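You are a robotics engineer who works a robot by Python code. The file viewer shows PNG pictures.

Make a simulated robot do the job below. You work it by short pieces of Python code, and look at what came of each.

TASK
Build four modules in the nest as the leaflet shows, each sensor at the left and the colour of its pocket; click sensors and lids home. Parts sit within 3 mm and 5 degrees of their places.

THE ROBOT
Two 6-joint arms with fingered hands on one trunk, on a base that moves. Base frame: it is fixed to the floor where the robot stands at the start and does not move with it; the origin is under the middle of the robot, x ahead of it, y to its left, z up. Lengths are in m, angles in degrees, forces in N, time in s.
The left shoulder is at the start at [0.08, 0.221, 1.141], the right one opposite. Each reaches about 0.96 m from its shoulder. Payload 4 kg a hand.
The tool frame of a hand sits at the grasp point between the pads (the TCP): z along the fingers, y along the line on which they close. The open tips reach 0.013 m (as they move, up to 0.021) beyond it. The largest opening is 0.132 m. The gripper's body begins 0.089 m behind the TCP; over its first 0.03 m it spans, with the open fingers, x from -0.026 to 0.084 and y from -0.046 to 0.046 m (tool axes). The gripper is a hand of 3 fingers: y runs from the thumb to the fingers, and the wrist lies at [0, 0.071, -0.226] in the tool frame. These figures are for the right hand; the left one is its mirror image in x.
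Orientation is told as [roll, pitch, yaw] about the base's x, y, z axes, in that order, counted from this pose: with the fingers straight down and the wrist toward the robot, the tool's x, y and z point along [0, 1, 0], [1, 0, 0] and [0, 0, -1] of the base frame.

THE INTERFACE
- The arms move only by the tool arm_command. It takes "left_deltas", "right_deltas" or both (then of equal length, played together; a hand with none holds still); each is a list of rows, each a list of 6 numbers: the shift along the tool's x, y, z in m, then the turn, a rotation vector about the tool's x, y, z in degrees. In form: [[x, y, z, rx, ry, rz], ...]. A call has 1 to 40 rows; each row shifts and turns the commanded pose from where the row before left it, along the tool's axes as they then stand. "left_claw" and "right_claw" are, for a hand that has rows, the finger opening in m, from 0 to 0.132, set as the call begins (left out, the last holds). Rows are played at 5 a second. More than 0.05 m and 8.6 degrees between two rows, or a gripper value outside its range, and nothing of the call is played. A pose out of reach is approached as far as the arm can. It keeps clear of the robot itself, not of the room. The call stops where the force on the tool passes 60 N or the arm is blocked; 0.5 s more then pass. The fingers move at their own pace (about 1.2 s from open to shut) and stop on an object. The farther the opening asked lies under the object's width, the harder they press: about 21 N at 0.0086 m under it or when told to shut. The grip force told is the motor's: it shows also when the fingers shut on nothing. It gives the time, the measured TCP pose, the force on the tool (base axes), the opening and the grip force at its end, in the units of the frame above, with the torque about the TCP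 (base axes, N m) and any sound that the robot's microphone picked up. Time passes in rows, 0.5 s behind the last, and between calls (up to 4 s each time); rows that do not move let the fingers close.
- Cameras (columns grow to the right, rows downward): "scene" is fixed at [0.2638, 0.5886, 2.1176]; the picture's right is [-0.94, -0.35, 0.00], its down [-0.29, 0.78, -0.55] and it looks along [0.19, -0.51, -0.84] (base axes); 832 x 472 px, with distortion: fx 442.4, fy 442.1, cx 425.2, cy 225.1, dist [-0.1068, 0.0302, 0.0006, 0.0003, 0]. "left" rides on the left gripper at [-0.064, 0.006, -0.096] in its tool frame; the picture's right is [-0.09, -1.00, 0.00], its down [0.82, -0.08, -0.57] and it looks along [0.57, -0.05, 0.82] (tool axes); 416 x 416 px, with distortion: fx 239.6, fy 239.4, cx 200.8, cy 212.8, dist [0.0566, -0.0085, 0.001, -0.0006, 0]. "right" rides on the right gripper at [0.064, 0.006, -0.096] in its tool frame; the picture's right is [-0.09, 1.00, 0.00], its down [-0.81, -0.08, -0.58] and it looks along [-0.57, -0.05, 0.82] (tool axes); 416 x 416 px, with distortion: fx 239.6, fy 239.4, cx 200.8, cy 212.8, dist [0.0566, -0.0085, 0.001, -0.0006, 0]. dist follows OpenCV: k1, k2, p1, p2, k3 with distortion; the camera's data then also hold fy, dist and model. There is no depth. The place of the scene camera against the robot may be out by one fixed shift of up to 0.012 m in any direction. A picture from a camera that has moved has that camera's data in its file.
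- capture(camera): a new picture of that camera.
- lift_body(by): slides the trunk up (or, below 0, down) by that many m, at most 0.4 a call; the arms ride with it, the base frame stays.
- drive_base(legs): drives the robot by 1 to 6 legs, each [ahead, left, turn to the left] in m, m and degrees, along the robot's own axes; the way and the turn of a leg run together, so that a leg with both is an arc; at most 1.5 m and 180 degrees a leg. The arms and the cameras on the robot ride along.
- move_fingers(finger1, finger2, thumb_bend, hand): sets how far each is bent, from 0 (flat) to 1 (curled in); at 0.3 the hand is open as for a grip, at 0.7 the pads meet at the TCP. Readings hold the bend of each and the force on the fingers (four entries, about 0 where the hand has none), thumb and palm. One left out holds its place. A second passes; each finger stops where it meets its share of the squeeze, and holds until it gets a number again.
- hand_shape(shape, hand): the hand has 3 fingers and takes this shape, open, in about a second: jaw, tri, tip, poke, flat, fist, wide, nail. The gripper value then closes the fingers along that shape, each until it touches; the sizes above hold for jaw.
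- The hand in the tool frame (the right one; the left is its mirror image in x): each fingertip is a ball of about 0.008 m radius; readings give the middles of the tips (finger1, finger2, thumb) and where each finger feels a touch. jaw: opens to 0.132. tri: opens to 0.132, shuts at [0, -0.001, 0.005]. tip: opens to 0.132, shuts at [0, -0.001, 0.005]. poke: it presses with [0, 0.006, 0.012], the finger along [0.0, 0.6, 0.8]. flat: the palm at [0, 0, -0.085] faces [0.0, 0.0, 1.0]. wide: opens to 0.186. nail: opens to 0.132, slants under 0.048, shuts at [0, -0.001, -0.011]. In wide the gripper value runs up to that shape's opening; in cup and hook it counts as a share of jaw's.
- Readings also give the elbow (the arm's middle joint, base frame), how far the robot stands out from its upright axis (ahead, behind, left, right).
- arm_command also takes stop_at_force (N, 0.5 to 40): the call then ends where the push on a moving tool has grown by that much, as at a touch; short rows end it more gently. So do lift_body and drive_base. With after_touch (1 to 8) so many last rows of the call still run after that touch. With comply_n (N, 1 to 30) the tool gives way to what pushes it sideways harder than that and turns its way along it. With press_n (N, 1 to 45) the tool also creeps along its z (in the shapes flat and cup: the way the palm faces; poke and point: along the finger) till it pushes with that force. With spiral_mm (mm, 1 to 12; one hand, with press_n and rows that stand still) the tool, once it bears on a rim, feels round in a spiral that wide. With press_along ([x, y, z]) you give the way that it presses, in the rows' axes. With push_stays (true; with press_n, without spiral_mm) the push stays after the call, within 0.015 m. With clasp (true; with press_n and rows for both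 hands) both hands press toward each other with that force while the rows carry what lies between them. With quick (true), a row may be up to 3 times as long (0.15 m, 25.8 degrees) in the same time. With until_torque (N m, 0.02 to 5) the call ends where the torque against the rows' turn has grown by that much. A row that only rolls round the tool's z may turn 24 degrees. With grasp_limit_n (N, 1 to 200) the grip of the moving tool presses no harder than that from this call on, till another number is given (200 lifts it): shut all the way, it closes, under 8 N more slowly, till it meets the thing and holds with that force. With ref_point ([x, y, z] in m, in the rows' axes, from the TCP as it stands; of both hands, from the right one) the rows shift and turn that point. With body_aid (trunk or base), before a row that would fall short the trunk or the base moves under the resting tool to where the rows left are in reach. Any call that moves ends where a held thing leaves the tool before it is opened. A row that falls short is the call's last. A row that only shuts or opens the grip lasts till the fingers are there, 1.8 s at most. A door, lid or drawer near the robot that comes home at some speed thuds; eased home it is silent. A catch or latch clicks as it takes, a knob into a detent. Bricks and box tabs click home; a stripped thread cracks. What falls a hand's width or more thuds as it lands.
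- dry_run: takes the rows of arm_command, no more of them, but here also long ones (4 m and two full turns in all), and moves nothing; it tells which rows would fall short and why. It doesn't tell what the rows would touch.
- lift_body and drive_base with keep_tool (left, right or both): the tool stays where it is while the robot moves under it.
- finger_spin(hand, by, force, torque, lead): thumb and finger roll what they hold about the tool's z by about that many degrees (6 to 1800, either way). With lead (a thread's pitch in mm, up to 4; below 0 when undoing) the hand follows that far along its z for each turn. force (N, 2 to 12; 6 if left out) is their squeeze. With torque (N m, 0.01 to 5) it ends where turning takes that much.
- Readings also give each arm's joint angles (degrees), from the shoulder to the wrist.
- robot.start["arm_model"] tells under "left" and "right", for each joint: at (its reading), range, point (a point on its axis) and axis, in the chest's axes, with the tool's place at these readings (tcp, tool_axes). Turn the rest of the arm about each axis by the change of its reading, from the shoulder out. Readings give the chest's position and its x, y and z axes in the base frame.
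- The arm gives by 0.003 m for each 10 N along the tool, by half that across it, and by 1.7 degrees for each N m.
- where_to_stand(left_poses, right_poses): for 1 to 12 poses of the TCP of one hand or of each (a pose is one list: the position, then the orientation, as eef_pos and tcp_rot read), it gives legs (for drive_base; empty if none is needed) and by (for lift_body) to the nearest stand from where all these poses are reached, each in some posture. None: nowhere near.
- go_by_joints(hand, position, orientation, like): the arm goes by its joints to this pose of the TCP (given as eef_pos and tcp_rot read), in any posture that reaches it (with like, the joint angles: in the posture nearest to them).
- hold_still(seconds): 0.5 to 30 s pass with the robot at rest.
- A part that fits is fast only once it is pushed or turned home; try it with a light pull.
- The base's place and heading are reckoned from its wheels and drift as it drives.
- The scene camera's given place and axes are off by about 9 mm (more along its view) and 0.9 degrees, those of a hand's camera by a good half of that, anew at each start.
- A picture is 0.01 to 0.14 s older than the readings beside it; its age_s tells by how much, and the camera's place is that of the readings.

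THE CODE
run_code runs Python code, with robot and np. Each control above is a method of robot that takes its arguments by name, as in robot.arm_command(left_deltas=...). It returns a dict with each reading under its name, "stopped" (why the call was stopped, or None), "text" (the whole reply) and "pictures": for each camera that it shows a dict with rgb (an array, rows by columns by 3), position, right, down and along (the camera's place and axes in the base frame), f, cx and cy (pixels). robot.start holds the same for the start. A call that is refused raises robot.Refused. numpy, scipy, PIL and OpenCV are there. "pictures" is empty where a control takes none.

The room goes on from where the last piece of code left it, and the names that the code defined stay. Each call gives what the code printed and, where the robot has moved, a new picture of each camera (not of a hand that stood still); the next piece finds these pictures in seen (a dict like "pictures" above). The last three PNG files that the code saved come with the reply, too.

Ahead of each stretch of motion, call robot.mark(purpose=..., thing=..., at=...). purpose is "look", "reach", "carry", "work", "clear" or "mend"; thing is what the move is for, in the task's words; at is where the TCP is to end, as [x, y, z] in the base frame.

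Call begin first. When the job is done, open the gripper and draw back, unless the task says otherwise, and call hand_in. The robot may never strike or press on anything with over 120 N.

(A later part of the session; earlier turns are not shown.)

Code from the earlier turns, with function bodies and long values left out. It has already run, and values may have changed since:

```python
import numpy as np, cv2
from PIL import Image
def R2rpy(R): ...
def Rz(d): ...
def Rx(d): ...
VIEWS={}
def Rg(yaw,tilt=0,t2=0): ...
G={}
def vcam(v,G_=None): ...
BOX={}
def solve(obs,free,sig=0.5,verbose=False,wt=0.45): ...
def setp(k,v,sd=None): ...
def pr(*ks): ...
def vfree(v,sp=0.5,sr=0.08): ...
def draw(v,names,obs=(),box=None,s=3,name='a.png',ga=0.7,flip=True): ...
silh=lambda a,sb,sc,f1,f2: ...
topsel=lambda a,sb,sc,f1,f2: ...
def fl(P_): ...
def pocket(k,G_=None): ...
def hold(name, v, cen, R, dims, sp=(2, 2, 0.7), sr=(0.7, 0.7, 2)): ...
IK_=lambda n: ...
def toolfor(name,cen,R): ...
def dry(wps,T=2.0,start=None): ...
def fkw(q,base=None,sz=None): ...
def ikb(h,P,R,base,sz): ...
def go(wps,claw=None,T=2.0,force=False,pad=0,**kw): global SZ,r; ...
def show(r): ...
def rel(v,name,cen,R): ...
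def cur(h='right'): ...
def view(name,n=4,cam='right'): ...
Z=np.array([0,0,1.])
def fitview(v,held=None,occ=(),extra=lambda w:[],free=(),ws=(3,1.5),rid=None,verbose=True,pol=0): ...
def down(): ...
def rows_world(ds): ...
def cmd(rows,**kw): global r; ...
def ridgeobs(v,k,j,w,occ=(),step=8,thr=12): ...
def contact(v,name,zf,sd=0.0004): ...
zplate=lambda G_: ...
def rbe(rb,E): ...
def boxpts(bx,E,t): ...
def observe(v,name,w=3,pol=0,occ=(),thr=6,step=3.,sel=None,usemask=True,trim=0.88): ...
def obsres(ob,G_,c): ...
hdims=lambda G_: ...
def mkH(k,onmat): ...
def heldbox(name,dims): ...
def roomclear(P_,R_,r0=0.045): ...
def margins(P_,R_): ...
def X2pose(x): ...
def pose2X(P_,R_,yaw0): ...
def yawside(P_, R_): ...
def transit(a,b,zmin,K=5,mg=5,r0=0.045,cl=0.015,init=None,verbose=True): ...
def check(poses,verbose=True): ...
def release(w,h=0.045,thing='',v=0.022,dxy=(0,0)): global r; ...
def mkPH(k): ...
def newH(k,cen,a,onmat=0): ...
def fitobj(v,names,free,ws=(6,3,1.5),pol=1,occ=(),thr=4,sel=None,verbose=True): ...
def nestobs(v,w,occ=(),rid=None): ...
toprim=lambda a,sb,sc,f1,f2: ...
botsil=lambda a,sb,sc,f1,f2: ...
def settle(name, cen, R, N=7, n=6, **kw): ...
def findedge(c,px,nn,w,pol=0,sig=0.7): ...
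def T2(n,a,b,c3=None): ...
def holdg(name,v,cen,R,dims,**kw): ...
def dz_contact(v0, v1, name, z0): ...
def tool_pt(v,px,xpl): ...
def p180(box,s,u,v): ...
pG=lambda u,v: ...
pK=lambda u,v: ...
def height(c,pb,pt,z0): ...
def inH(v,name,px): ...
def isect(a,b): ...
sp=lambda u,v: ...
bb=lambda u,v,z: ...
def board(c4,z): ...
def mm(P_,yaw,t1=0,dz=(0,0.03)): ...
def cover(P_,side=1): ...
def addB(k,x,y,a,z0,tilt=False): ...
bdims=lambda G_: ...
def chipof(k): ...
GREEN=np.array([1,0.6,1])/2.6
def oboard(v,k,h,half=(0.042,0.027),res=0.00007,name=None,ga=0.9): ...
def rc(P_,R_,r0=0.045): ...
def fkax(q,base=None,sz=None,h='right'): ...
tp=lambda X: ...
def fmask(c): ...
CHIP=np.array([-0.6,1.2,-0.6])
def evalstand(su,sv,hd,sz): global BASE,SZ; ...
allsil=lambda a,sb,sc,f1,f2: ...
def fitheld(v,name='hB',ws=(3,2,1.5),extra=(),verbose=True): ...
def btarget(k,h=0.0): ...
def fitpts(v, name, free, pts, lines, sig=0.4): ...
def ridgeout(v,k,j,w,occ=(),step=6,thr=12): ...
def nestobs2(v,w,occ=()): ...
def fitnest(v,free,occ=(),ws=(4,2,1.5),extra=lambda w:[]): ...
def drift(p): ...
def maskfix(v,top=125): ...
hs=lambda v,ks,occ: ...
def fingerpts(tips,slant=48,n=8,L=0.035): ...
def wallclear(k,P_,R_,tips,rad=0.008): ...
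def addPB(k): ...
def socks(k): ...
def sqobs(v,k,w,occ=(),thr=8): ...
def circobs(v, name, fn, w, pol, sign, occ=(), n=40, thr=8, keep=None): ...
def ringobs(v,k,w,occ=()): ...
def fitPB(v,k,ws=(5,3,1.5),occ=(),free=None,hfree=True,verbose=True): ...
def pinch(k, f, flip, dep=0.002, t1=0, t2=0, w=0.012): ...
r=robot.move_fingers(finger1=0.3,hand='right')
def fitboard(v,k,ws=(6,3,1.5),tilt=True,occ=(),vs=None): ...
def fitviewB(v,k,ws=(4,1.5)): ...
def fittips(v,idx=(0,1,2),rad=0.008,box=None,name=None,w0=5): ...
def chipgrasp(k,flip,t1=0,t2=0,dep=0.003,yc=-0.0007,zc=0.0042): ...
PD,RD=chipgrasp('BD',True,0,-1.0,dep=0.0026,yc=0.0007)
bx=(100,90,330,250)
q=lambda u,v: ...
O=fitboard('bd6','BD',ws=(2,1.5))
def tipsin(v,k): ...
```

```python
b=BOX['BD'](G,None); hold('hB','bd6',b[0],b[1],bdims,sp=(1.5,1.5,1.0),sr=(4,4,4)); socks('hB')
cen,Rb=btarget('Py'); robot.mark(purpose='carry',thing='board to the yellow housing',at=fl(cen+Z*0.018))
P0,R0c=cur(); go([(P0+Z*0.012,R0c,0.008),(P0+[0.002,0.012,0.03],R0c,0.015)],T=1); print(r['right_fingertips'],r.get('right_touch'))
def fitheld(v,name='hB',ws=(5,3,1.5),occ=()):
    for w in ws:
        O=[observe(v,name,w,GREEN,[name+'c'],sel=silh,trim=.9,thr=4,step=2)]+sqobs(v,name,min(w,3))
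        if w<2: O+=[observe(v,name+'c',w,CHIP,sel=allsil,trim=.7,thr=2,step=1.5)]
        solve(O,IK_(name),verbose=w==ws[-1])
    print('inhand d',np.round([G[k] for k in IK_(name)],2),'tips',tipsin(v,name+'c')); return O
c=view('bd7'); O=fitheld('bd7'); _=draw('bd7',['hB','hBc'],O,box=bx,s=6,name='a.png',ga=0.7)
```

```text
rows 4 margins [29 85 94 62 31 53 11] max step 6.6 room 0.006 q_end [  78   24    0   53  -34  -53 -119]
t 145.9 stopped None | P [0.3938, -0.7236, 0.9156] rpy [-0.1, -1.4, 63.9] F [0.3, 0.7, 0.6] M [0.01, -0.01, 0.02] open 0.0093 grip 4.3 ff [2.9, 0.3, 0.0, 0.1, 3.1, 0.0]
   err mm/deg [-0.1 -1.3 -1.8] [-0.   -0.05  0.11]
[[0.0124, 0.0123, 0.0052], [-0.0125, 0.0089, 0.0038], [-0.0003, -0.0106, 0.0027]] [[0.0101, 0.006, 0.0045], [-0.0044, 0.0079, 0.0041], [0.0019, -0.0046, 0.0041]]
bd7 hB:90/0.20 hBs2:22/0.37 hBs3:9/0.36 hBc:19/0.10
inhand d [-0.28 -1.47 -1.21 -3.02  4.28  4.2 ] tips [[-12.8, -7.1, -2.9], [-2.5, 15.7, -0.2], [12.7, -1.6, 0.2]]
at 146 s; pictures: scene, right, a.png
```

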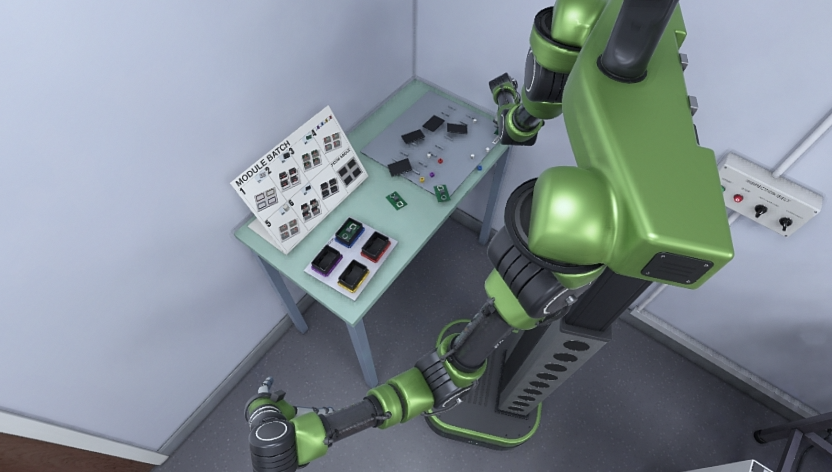

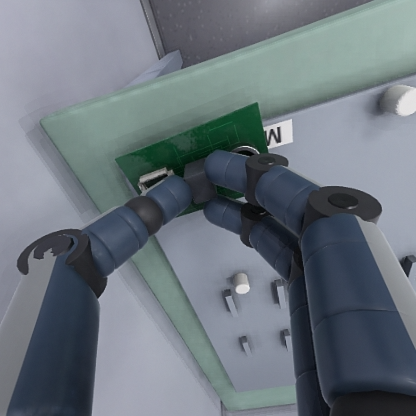

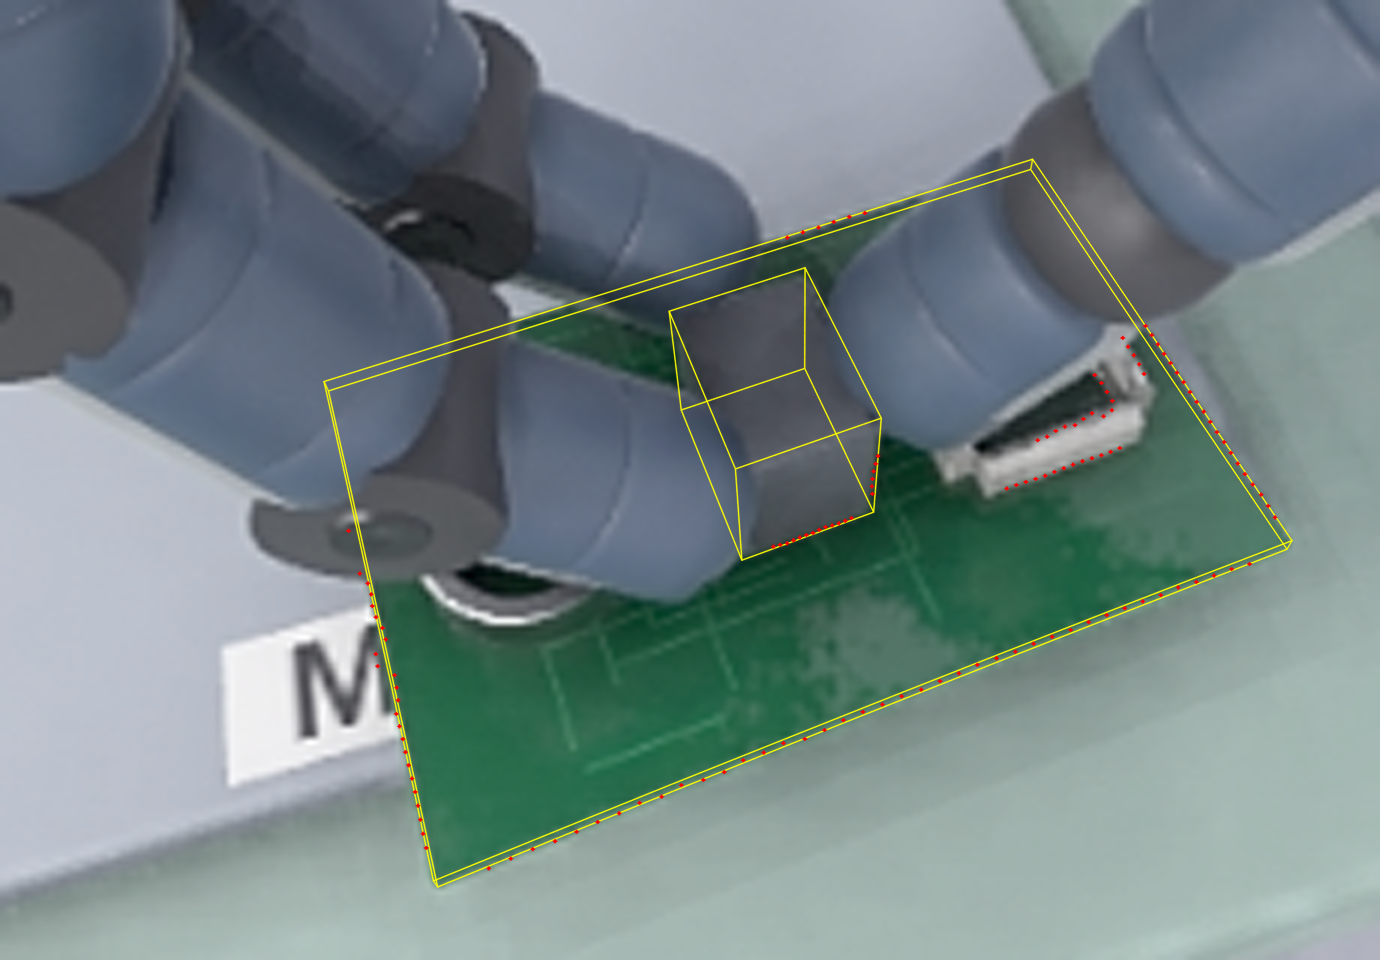

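```python
r=robot.hold_still(seconds=1.0); show(r); print(r['right_fingertips'],r.get('right_touch'))
c=view('bd8'); O=fitheld('bd8',ws=(3,1.5))
a=draw('bd7',[],box=(130,100,310,240),s=4,name=None); b=draw('bd8',[],box=(130,100,310,240),s=4,name=None)
Image.fromarray(np.hstack([b,np.clip(128+2*(b.astype(int)-a),0,255).astype(np.uint8)])).save('a.png')
```

```text
t 146.9 stopped None | P [0.3939, -0.724, 0.9155] rpy [-0.1, -1.4, 63.9] F [0.5, 0.3, -0.4] M [-0.01, 0.0, 0.0] open 0.0081 grip 4.7 ff [3.6, 0.5, 0.0, 0.0, 4.0, 0.1]
[[0.0124, 0.0123, 0.0052], [-0.0125, 0.0089, 0.0038], [-0.0003, -0.0106, 0.0027]] [[0.0096, 0.0059, 0.0053], [-0.0048, 0.008, 0.0039], [0.0021, -0.0038, 0.0037]]
bd8 hB:89/0.26 hBs2:25/0.35 hBs3:7/0.37 hBc:18/0.12
inhand d [-0.3  -1.47 -1.3  -3.16  4.53  4.72] tips [[-12.9, -7.0, -2.9], [-2.4, 15.7, -0.1], [12.6, -1.8, 0.3]]
at 147 s; pictures: scene, a.png
```

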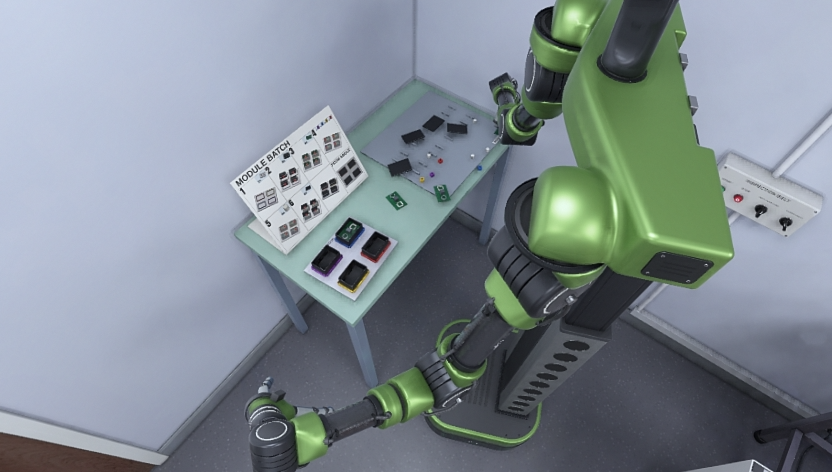

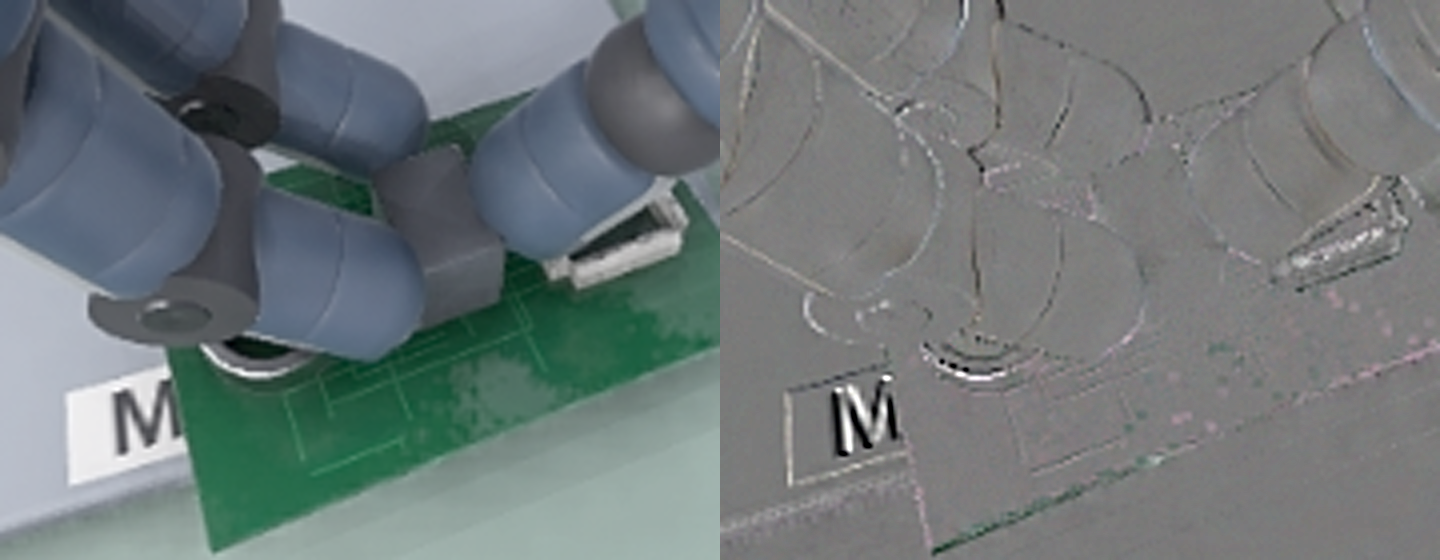

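```python
for k in ('Py','Pr'):
  cen,Rb=btarget(k)
  for dy,roll in ((0,0),(0,3),(3,3)):
    Pt,Rt=toolfor('hB',cen+Rb@np.array([0,-0.0008*(roll>0),0.0013*(roll>0)]),Rb@Rz(-dy)@Rx(roll)); print(k,dy,roll,np.round(R2rpy(Rt),1),wallclear(k,Pt,Rt,r['right_fingertips']).tolist(),np.round(margins(Pt,Rt)[0][[3,6]]),np.round(margins(Pt+Z*0.03,Rt)[0][[3,6]]))
```

```text
Py 0 0 [-3.2  0.1 63.2] [[2.6, 11.8, 6.9], [9.7, -0.6, 11.7]] [10. 10.] [ 3. 22.]
Py 0 3 [-6.1 -0.8 63.2] [[3.4, 13.5, 7.6], [8.2, 1.8, 10.0]] [ 9. 15.] [ 2. 27.]
Py 3 3 [-6.1 -0.8 60.2] [[3.3, 14.2, 7.9], [8.9, 1.4, 8.9]] [ 9. 14.] [ 2. 26.]
Pr 0 0 [-3.2  0.1 63.1] [[2.6, 11.8, 6.9], [9.7, -0.6, 11.7]] [ 5. 46.] [-0. 59.]
Pr 0 3 [-6.1 -0.8 63.1] [[3.4, 13.5, 7.6], [8.2, 1.8, 10.0]] [ 6. 52.] [ 1. 64.]
Pr 3 3 [-6.1 -0.8 60.1] [[3.3, 14.2, 7.9], [8.9, 1.4, 8.9]] [ 4. 50.] [-0. 63.]
at 147 s; pictures: none, as the robot has not moved
```

```python
cen,Rb=btarget('Py'); Pt,Rt=toolfor('hB',cen,Rb); hov=Pt+Z*0.034; Rh=Rt@Rz(-2)@Rx(-1.5)
wps=transit(cur(),(hov,Rh),0.948,K=5,mg=3.5,r0=0.03); d,qs=dry(wps); print(np.round(qs[-6:]).astype(int))
```

```text
[[394, -724, 916, 64, 0, -1], [439, -592, 948, 64, 1, -1], [483, -459, 949, 64, 1, -1], [527, -327, 948, 64, 2, -1], [576, -194, 950, 65, 2, -2], [647, -64, 948, 69, 5, -7], [661, 71, 940, 65, 3, -1]]
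rows 22 margins [30 12 46  2 39 52 27] max step 9.8 room 0.027 q_end [ -29   26    0   53  -22 -112  -30]
every row is in reach
right fingertips at the last pose, as now bent (base frame): [[0.656, 0.088, 0.936], [0.677, 0.076, 0.938], [0.657, 0.062, 0.938]]
[[ -12    4    0   87  -29 -110  -53]
 [ -16    8    0   82  -28 -110  -48]
 [ -21   13    0   75  -26 -112  -42]
 [ -25   19    0   66  -24 -113  -36]
 [ -28   24    0   57  -22 -113  -32]
 [ -29   26    0   53  -22 -112  -30]]
at 147 s; pictures: scene
```

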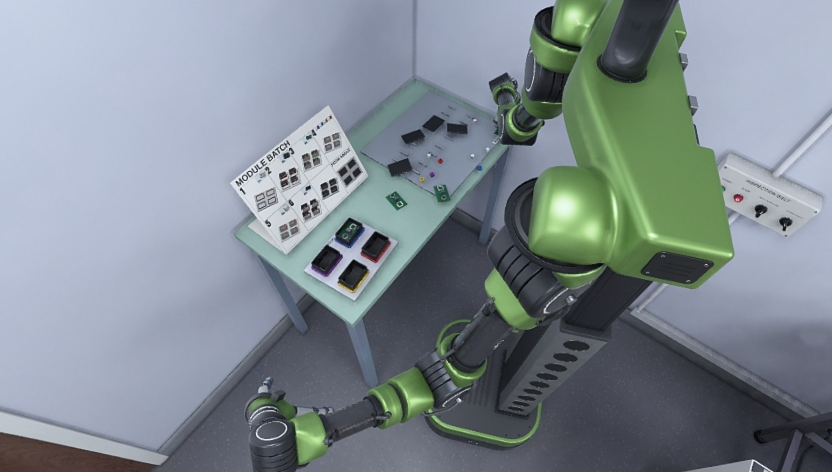

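```python
go(wps,pad=0); print(r['right_fingertips'],r.get('right_touch'))
c=view('bd9'); maskfix('bd9'); O=fitheld('bd9'); O2=fitnest('bd9',vfree('bd9')+['nx','ny','na'],['hB']); cen,Rb=btarget('Py'); rel('bd9','hB',cen,Rb)
_=draw('bd9',['hB','hBc','HPy','HPp'],O+O2,name='a.png',ga=0.7)
```

```text
rows 22 margins [30 12 46  2 39 52 27] max step 9.8 room 0.027 q_end [ -29   26    0   53  -22 -112  -30]
t 152.7 stopped None | P [0.6614, 0.0719, 0.9398] rpy [-3.1, -1.2, 65.3] F [0.0, -0.6, 0.0] M [-0.02, 0.01, 0.01] open 0.0086 grip 3.7 ff [1.8, 0.4, 0.0, 0.0, 2.1, 0.1]
   err mm/deg [ 0.4  1.  -0.4] [-0.04  0.17  0.03]
[[0.0124, 0.0123, 0.0052], [-0.0125, 0.0089, 0.0038], [0.0, -0.0108, 0.0038]] [[0.0093, 0.0056, 0.0044], [-0.0048, 0.0076, 0.0038], [0.0022, -0.0044, 0.0042]]
bd9 hB:84/0.33 hBs2:19/0.16 hBs3:2/0.61 hBc:11/0.37
inhand d [-1.09 -0.98 -1.37 -3.2  -1.76  4.83] tips [[-10.6, -7.7, -1.5], [0.1, 15.0, 0.3], [15.1, -2.7, -2.2]]
bd9 nest:17/0.24 Pp0:3/0.17 Pp1:1/0.14 Pb3:4/0.32 Py0:13/0.06 Pr0:7/0.06 Pr3:10/0.31
bd9_d0=0.0038(0.0781)  bd9_d1=-0.0025(0.0778)  bd9_d2=0.0057(0.0725)  bd9_d3=-0.1043(0.3653)  bd9_d4=-0.0673(0.3680)  bd9_d5=-0.5931(0.3013)  nx=0.7013(0.0004)  ny=0.0019(0.0004)  na=80.2060(0.0931)
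held - target [mm, target axes] [-3.19  0.37 33.56] rot [-0.04 -5.07  2.05]
at 153 s; pictures: scene, right, a.png
```

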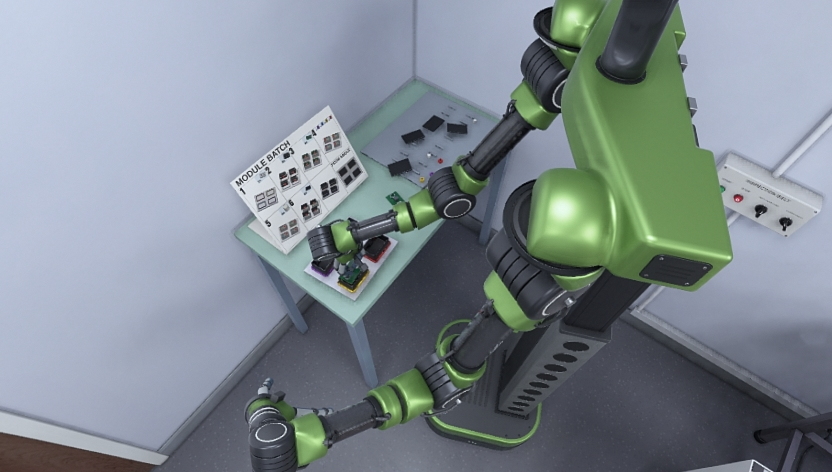

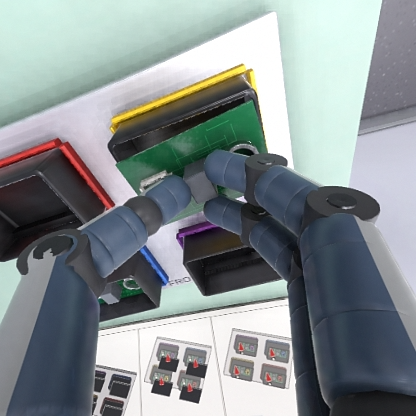

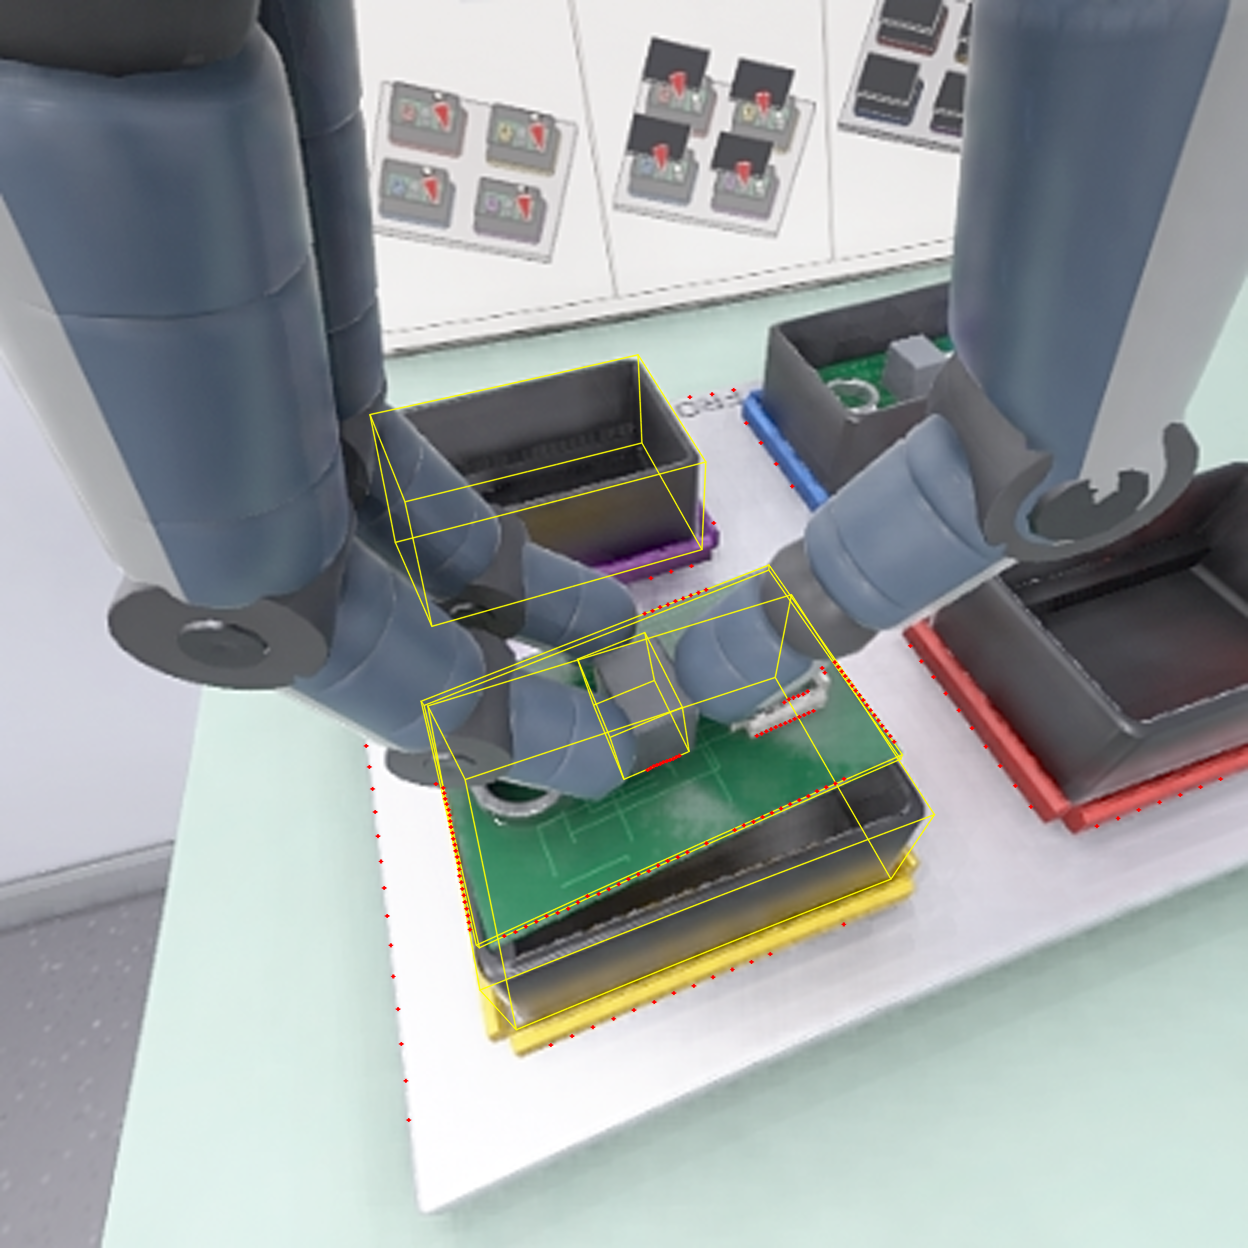

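```python
GRN2=np.array([-0.7,0.9,-0.2])*-1   # green inside, any grey outside
def fitheld(v,name='hB',ws=(4,2.5,1.5),occ=(),tipc=True):
    def tipfn(G_,c):
        b=BOX[name+'c'](G_,c); X=(c['Pt']+np.array(VIEWS[v]['tips'])@c['Rt'].T-b[0])@b[1]; d=np.linalg.norm(np.maximum(np.abs(X)-b[2],0),axis=1)*1e3
        i=int(np.argmax(np.abs(X[:2,0]))); return np.array([(d[i]-d[2])*1.0]*3)
    for w in ws:
        O=[observe(v,name,w,GRN2,[name+'c'],sel=silh,trim=.9,thr=2.5,step=2)]+sqobs(v,name,min(w,3))+ringobs(v,name,min(w,3))
        if w<2: O+=[observe(v,name+'c',w,CHIP,sel=allsil,trim=.7,thr=2,step=1.5)]
        solve(O+([dict(v=v,name='tip',fn=tipfn)] if tipc else []),IK_(name),verbose=w==ws[-1])
    print('inhand d',np.round([G[k] for k in IK_(name)],2),'tips',tipsin(v,name+'c')); return O
O=fitheld('bd8',ws=(4,2.5,1.5)); O=fitheld('bd9'); rel('bd9','hB',cen,Rb)
_=draw('bd9',['hB','hBc'],O,box=(100,90,290,240),s=7,name='a.png',ga=0.7)
```

```text
bd8 hB:87/0.16 hBs2:24/0.08 hBs3:8/0.37 ro:11/0.28 ri:8/0.10 hBc:18/0.09 tip:3/0.14
inhand d [-0.37 -1.59 -1.19 -2.58  4.11  4.35] tips [[-12.7, -6.9, -2.8], [-2.3, 15.9, -0.3], [12.8, -1.4, 0.2]]
bd9 hB:91/0.12 hBs2:21/0.07 hBs3:2/0.17 ro:12/0.20 ri:10/0.17 hBc:21/0.12 tip:3/0.12
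inhand d [-0.14 -0.88 -1.55 -1.27  2.83  7.16] tips [[-13.0, -6.6, -2.0], [-1.5, 15.7, -0.3], [12.9, -2.7, -0.9]]
held - target [mm, target axes] [-2.23  0.43 33.44] rot [ 1.93 -0.6   4.57]
at 153 s; pictures: a.png
```

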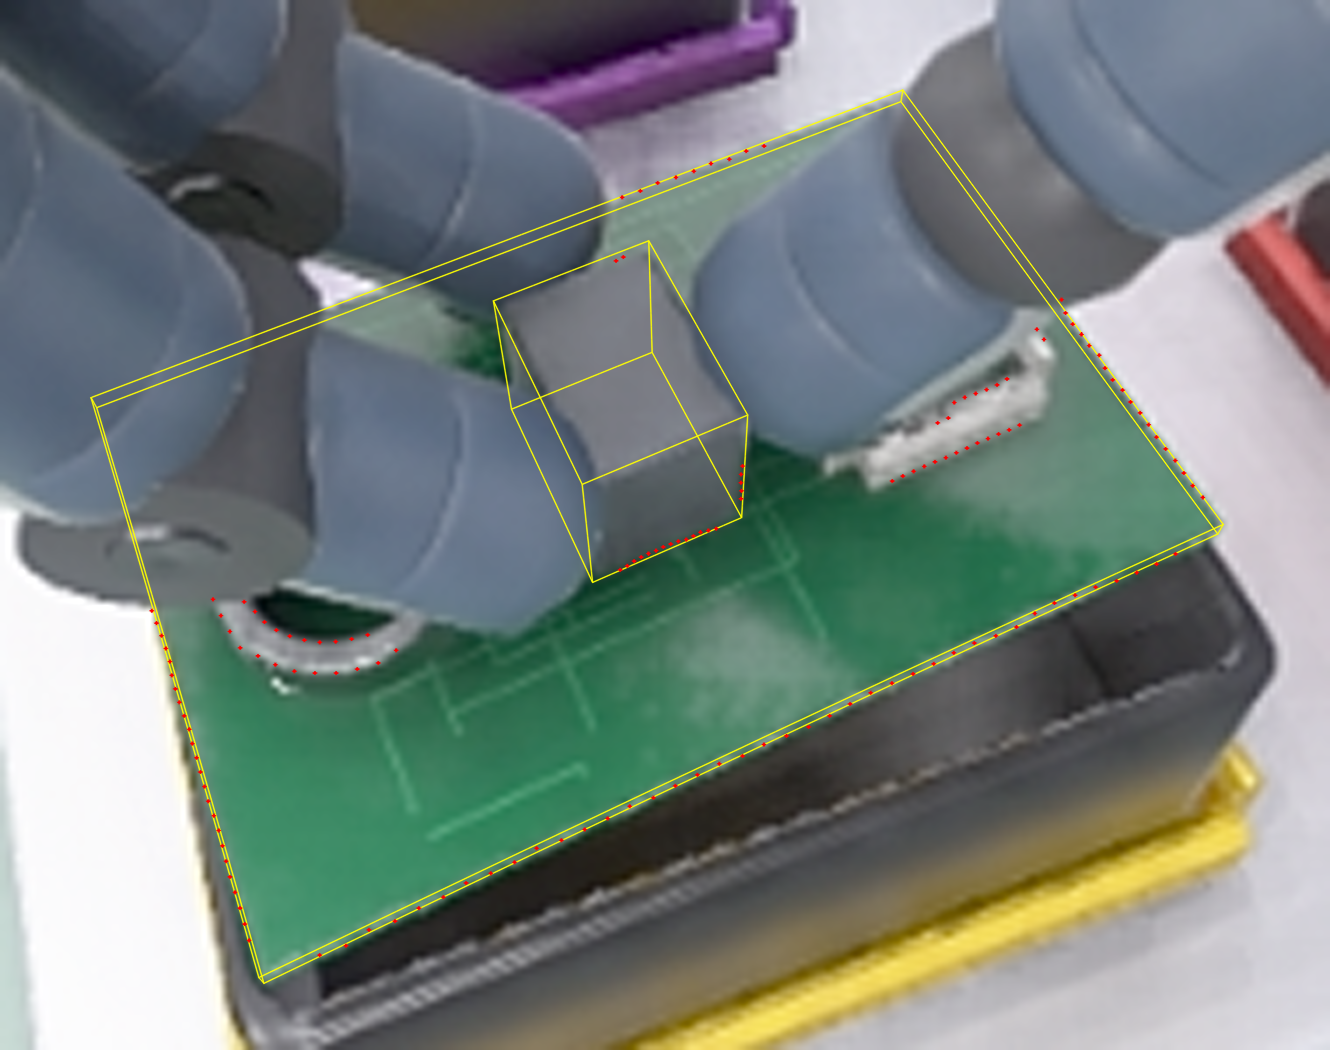

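```python
def fith(v,k,occ=(),ws=(2,1.5)):
    H='H'+k
    for w in ws:
        O=[observe(v,H,w,1,occ,sel=lambda a,sb,sc,f1,f2:(f1!=f2) and (a==2 or topsel(a,sb,sc,f1,f2)),trim=.8)]; solve(O,[H+n for n in 'uva'],verbose=w==ws[-1])
    pr(*[H+n for n in 'uva']); return O
O=fith('bd9','Py',['hB']); cen,Rb=btarget('Py')
for roll in (0,2,3):
    Pt,Rt=toolfor('hB',cen+Rb@np.array([0,-0.0003,0.0004*roll]),Rb@Rx(roll)); print(roll,np.round(R2rpy(Rt),1),wallclear('Py',Pt,Rt,r['right_fingertips']).tolist(),np.round(margins(Pt,Rt)[0][[3,6]]),np.round(margins(Pt+Z*0.025,Rt)[0][[3,6]]))
Pt,Rt=toolfor('hB',cen,Rb@Rx(1.5))
go([(Pt+Z*0.026,Rt,0.005,2.5)],T=1); print(r['right_fingertips'])
c=view('bd10'); maskfix('bd10',90); O=fitheld('bd10',ws=(2.5,1.5)); O2=fitnest('bd10',vfree('bd10'),['hB']); O3=fith('bd10','Py',['hB']); cen,Rb=btarget('Py'); rel('bd10','hB',cen,Rb)
_=draw('bd10',['hB','HPy'],O+O2+O3,box=(90,50,310,240),s=6,name='a.png',ga=0.7)
```

```text
bd9 HPy:23/0.10
HPyu=-0.2914(0.3423)  HPyv=0.0900(0.1726)  HPya=0.2777(0.5412)
0 [-1.  -1.1 60.9] [[4.0, 13.4, 5.4], [9.8, -0.9, 9.9]] [ 9. 11.] [ 3. 21.]
2 [-2.9 -1.8 61. ] [[4.5, 14.5, 5.8], [9.3, 0.3, 9.2]] [ 9. 14.] [ 3. 24.]
3 [-3.9 -2.1 61. ] [[4.7, 15.0, 5.9], [9.1, 0.9, 8.8]] [ 9. 16.] [ 3. 26.]
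rows 3 margins [ 78  93  95   3  97 143  23] max step 1.9 room 0.227 q_end [ -28   28    0   51  -19 -112  -26]
t 153.9 stopped None | P [0.6626, 0.0688, 0.9345] rpy [-2.4, -1.6, 60.9] F [0.8, 0.2, -0.2] M [0.0, -0.02, 0.01] open 0.0081 grip 2.4 ff [1.5, 0.2, 0.0, 0.0, 1.6, 0.0]
   err mm/deg [ 1.8 -1.3  2.2] [-0.01  0.06 -0.04]
[[0.0124, 0.0123, 0.0052], [-0.0121, 0.0113, 0.0036], [-0.0002, -0.012, 0.0045]]
bd10 hB:93/0.14 hBs2:19/0.08 hBs3:3/0.17 ro:13/0.24 ri:11/0.09 hBc:22/0.15 tip:3/0.64
inhand d [-0.13 -1.06 -1.81 -2.01  3.29  8.22] tips [[-13.3, -6.4, -2.0], [-3.7, 16.1, 0.4], [13.9, -3.1, -1.3]]
bd10 nest:21/0.23 Pp0:3/0.23 Pp1:1/0.14 Pb3:5/0.26 Py0:15/0.17 Pr0:8/0.07 Pr3:9/0.18
bd10_d0=0.0019(0.0773)  bd10_d1=0.0137(0.0776)  bd10_d2=0.0080(0.0658)  bd10_d3=-0.7606(0.1522)  bd10_d4=0.0825(0.1715)  bd10_d5=-0.4352(0.2798)
bd10 HPy:35/0.12
HPyu=-0.3708(0.2952)  HPyv=-0.0204(0.1054)  HPya=0.1058(0.4234)
held - target [mm, target axes] [ 1.3   0.75 27.65] rot [0.67 0.48 1.12]
at 154 s; pictures: scene, right, a.png
```

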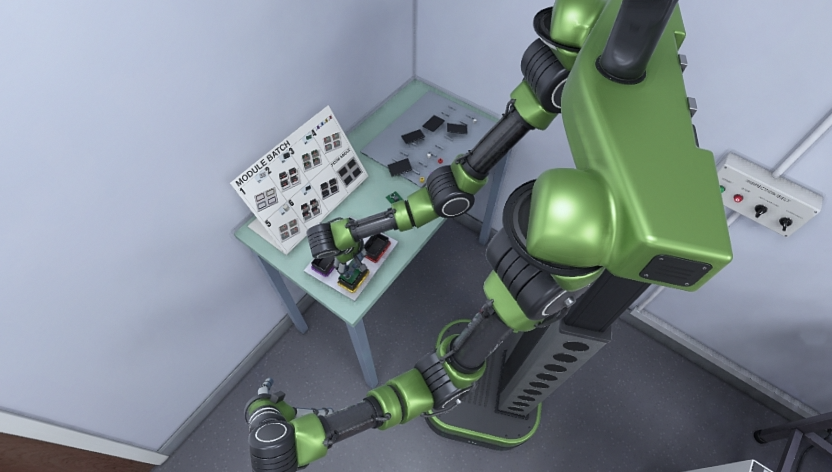

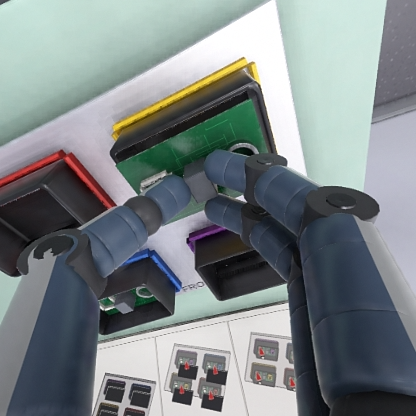

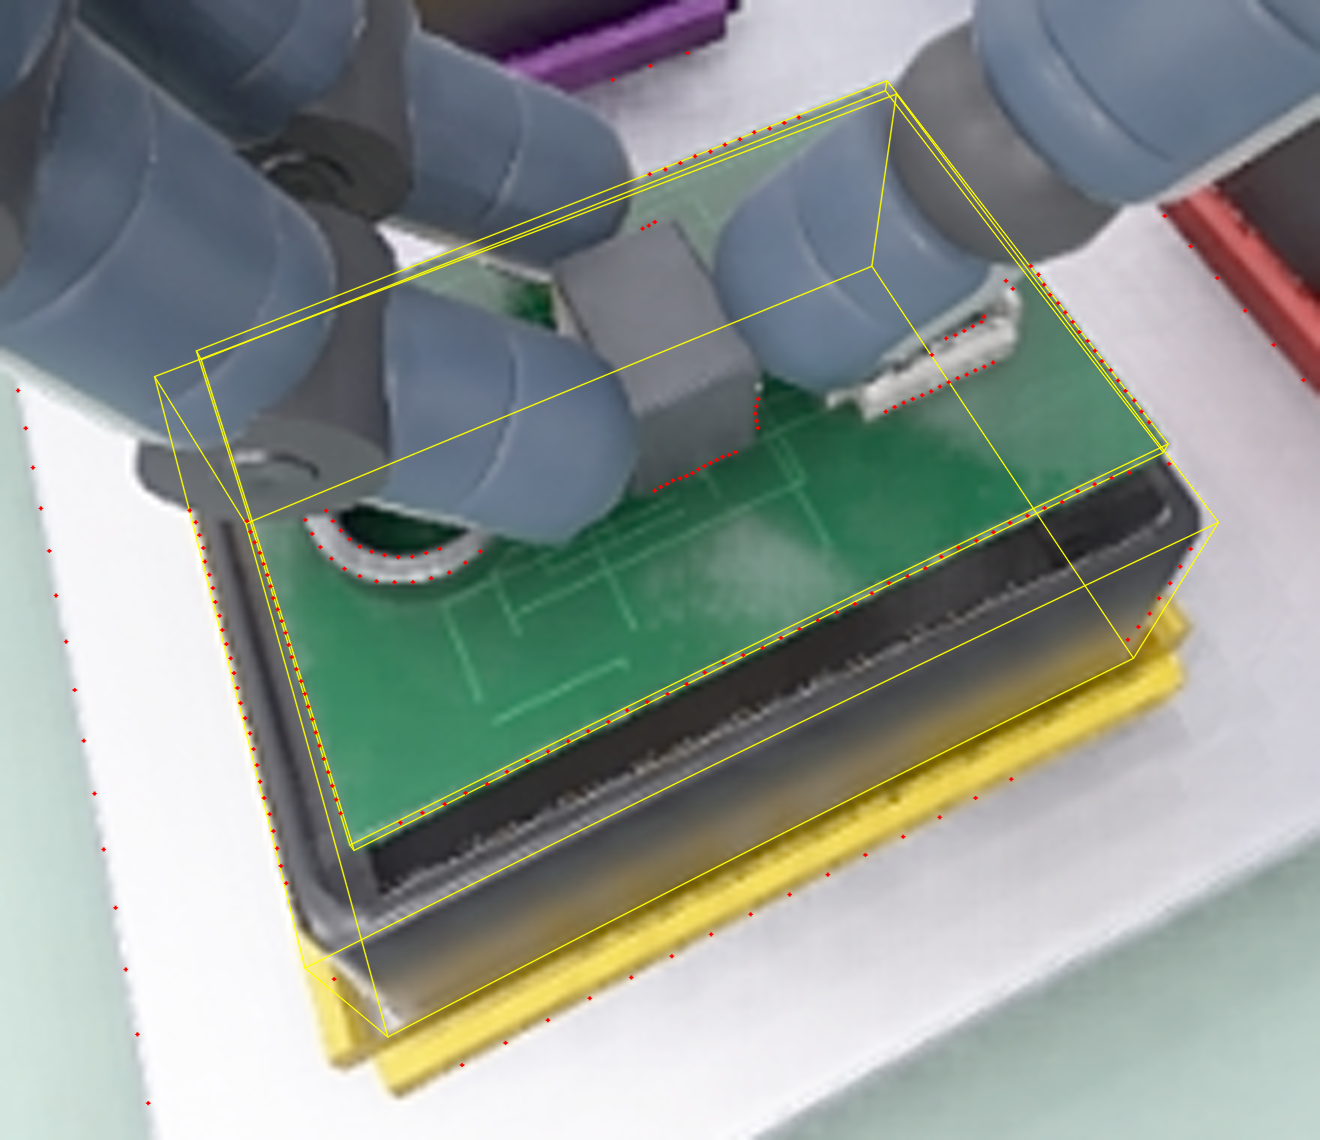

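```python
P1,R1=toolfor('hB',cen+Z*0.0245,Rb@Rz(-0.4)@Rx(1.0)); Pt,Rt=toolfor('hB',cen+Rb@np.array([0,-0.0003,0.0011]),Rb@Rz(-0.6)@Rx(2.5))
print(wallclear('Py',Pt,Rt,r['right_fingertips']).tolist())
go([(P1,R1,0.002),(Pt+Z*0.006,Rt,0.006),(Pt,Rt,0.004)],T=1,stop_at_force=2.0); print(r['right_fingertips'],r.get('right_touch'))
c=view('bd11'); maskfix('bd11',90); O2=fitnest('bd11',vfree('bd11'),['hB']); rel('bd11','hB',cen,Rb)
_=draw('bd11',['hB','hBc','HPy'],O2,box=(90,50,310,240),s=6,name='a.png',ga=0.7)
```

```text
[[4.5, 13.8, 5.3], [9.6, 0.3, 7.9]]
rows 8 margins [ 78  94  96   3  92 146  15] max step 1.3 room 0.216 q_end [ -29   29    0   43  -18 -107  -21]
t 156.5 stopped stopped in row 8 (right hand): the force on the tool changed by as much as was asked; the commanded pose now lies on the row's line, as far along as the tool got | P [0.6616, 0.0715, 0.9069] rpy [-4.4, -2.2, 59.3] F [-0.2, -0.4, -0.6] M [0.0, 0.01, 0.05] open 0.0053 grip 0.4 ff [1.0, 0.5, 0.0, 0.1, 1.2, 0.0]
   > stopped in row 8 (right hand): the force on the tool changed by as much as was asked; the commanded pose now lies on the row's line, as far along as the tool got
   err mm/deg [ 1.5  1.2 -0.8] [ 0.27 -0.34  0.14]
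[[0.0123, 0.0127, 0.0049], [-0.0124, 0.0116, 0.0062], [-0.0001, -0.0122, 0.005]] [[0.0093, 0.0069, 0.0049], [-0.0153, 0.0174, 0.0029], [0.0034, -0.006, 0.0064]]
bd11 nest:20/0.22 Pp0:7/0.38 Pp1:1/0.08 Pb0:1/0.29 Pb3:5/0.06 Py0:13/0.09 Py3:1/0.84 Pr0:5/0.06 Pr3:7/0.17
bd11_d0=-0.0329(0.0774)  bd11_d1=-0.0101(0.0761)  bd11_d2=-0.0036(0.0668)  bd11_d3=-0.3452(0.1368)  bd11_d4=-0.5668(0.1428)  bd11_d5=0.4748(0.2320)
held - target [mm, target axes] [-0.52  0.33  1.1 ] rot [ 2.78  0.17 -0.53]
at 156 s; pictures: scene, right, a.png
```

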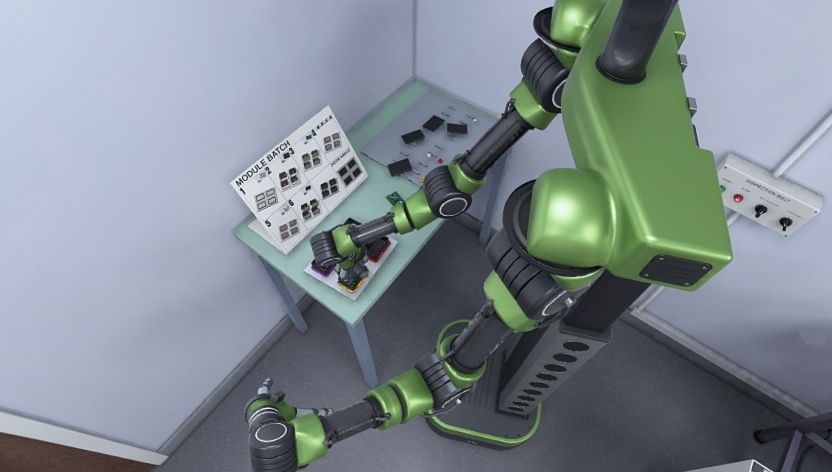

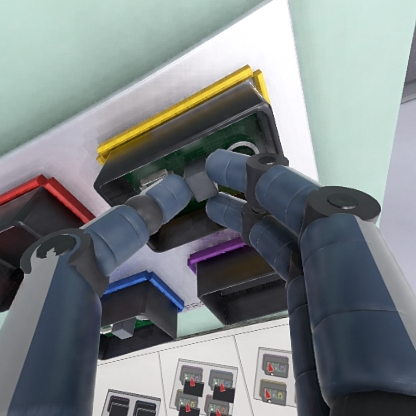

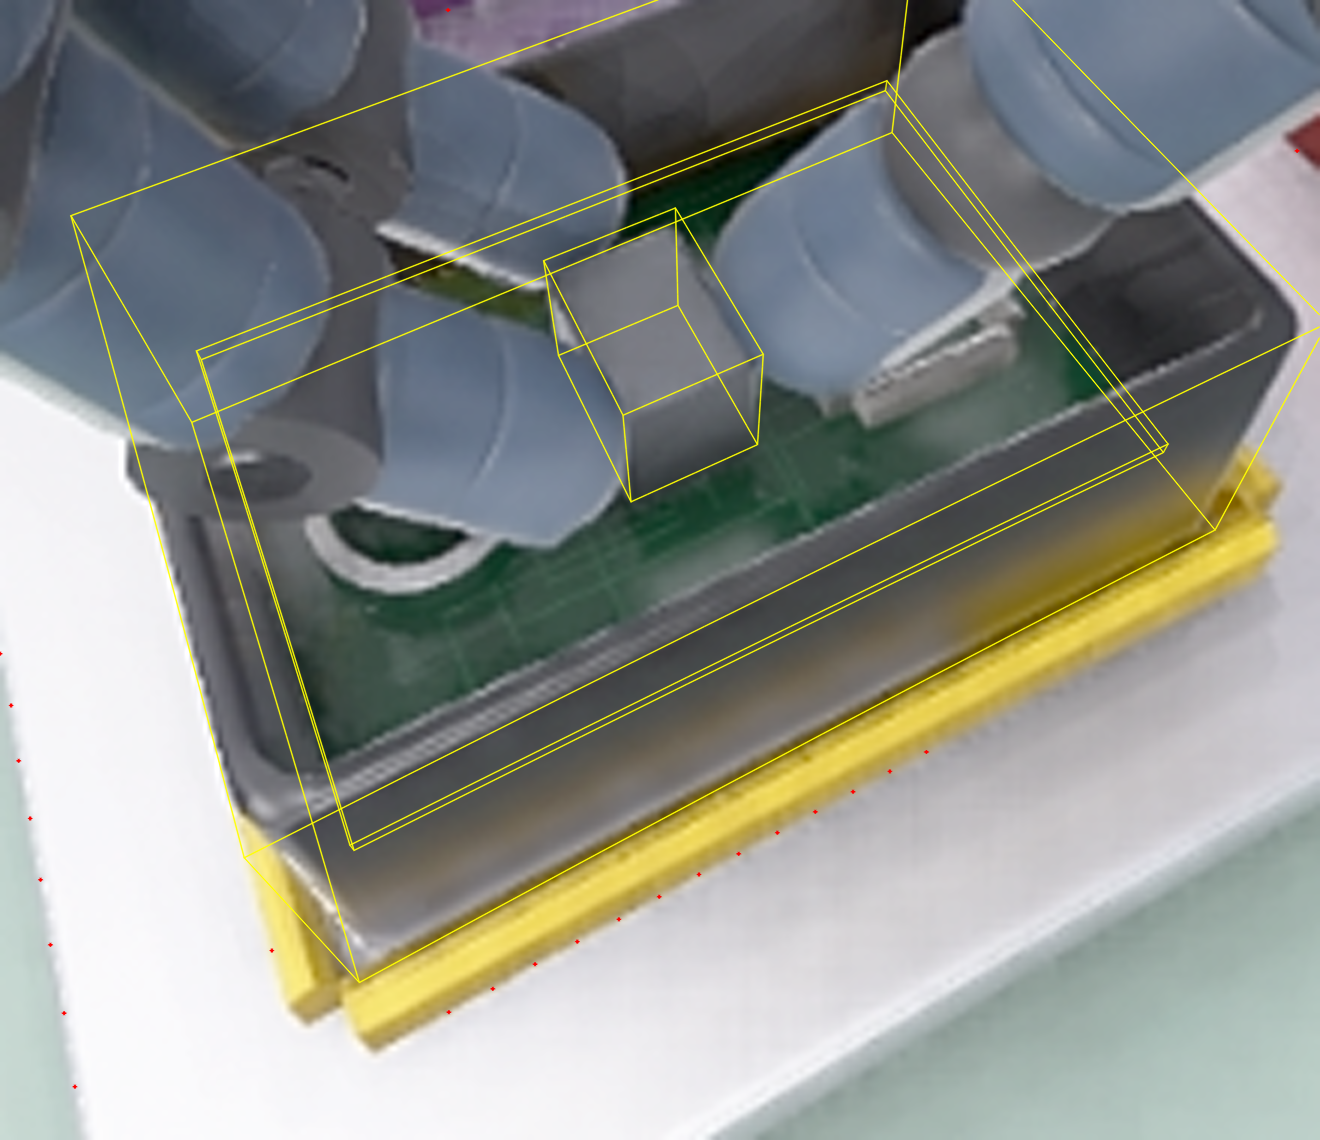

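```python
P0,R0c=cur(); robot.mark(purpose='clear',thing='board',at=fl(P0+Z*0.035)); print(r['right_bend'])
r=robot.move_fingers(thumb_bend=0.65,hand='right'); show(r); print(r['right_fingertips'],r.get('right_touch'),r['right_bend'])
assert max(r['right_finger forces'][0],r['right_finger forces'][4])<0.6
P0,R0c=cur(); dv=Rb@np.array([0,-0.001,0])
go([(P0+dv+Z*0.008,R0c,0.006),(P0+dv+Z*0.034,R0c@Rz(-3),0.016)],T=1)
c=view('bd12'); maskfix('bd12',90); O2=fitnest('bd12',vfree('bd12')); addPB('Py'); socks('BPy'); O=fitPB('bd12','Py',free=['BPyu','BPyv','BPya','BPyz']); O3=fith('bd12','Py')
_=draw('bd12',['BPy','BPyc','HPy'],O+O2,box=(90,50,310,240),s=6,name='a.png',ga=0.7)
```

```text
[0.67, 0.68, 0.69]
t 157.5 stopped None | P [0.6616, 0.0715, 0.9069] rpy [-4.4, -2.2, 59.3] F [0.0, 0.5, 0.1] M [0.0, 0.01, -0.02] open 0.0191 grip 0.2 ff [0.1, 0.2, 0.0, 0.1, 0.0, 0.0]
[[0.0123, 0.0127, 0.0049], [-0.0119, 0.0104, 0.0056], [0.0008, -0.0186, 0.0036]] None [0.67, 0.68, 0.64]
rows 4 margins [ 78  92  92   2  92 145  16] max step 5.0 room 0.217 q_end [ -29   26    0   55  -21 -113  -27]
t 158.8 stopped None | P [0.6591, 0.0716, 0.9401] rpy [-4.8, -1.7, 62.0] F [-0.6, -0.3, -0.4] M [0.04, 0.01, -0.01] open 0.0181 grip 0.2 ff [0.0, 0.0, 0.0, 0.0, 0.0, 0.0]
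   err mm/deg [-1.5 -0.1 -0.8] [-0.37 -0.13 -0.3 ]
bd12 nest:18/0.09 Pp0:3/0.39 Pp1:1/0.12 Pb0:1/0.24 Pb3:5/0.05 Py0:12/0.04 Py3:1/0.65 Pr0:8/0.11 Pr3:9/0.09
bd12_d0=-0.0245(0.0768)  bd12_d1=-0.0273(0.0776)  bd12_d2=0.0178(0.0662)  bd12_d3=0.8124(0.1664)  bd12_d4=-0.3615(0.1773)  bd12_d5=0.4080(0.2886)
bd12 BPys0:16/0.86 BPys1:20/0.34 BPys2:22/0.72 BPys3:20/1.14 ro:34/0.04 ri:40/0.09 BPyc:32/0.62
BPyu=1.7618(0.0993)  BPyv=-0.7819(0.2276)  BPya=0.5576(0.2845)  BPyz=0.1143(0.4737)
bd12 HPy:54/0.12
HPyu=0.0346(0.2450)  HPyv=-0.1471(0.1059)  HPya=-0.3510(0.4351)
at 159 s; pictures: scene, right, a.png
```

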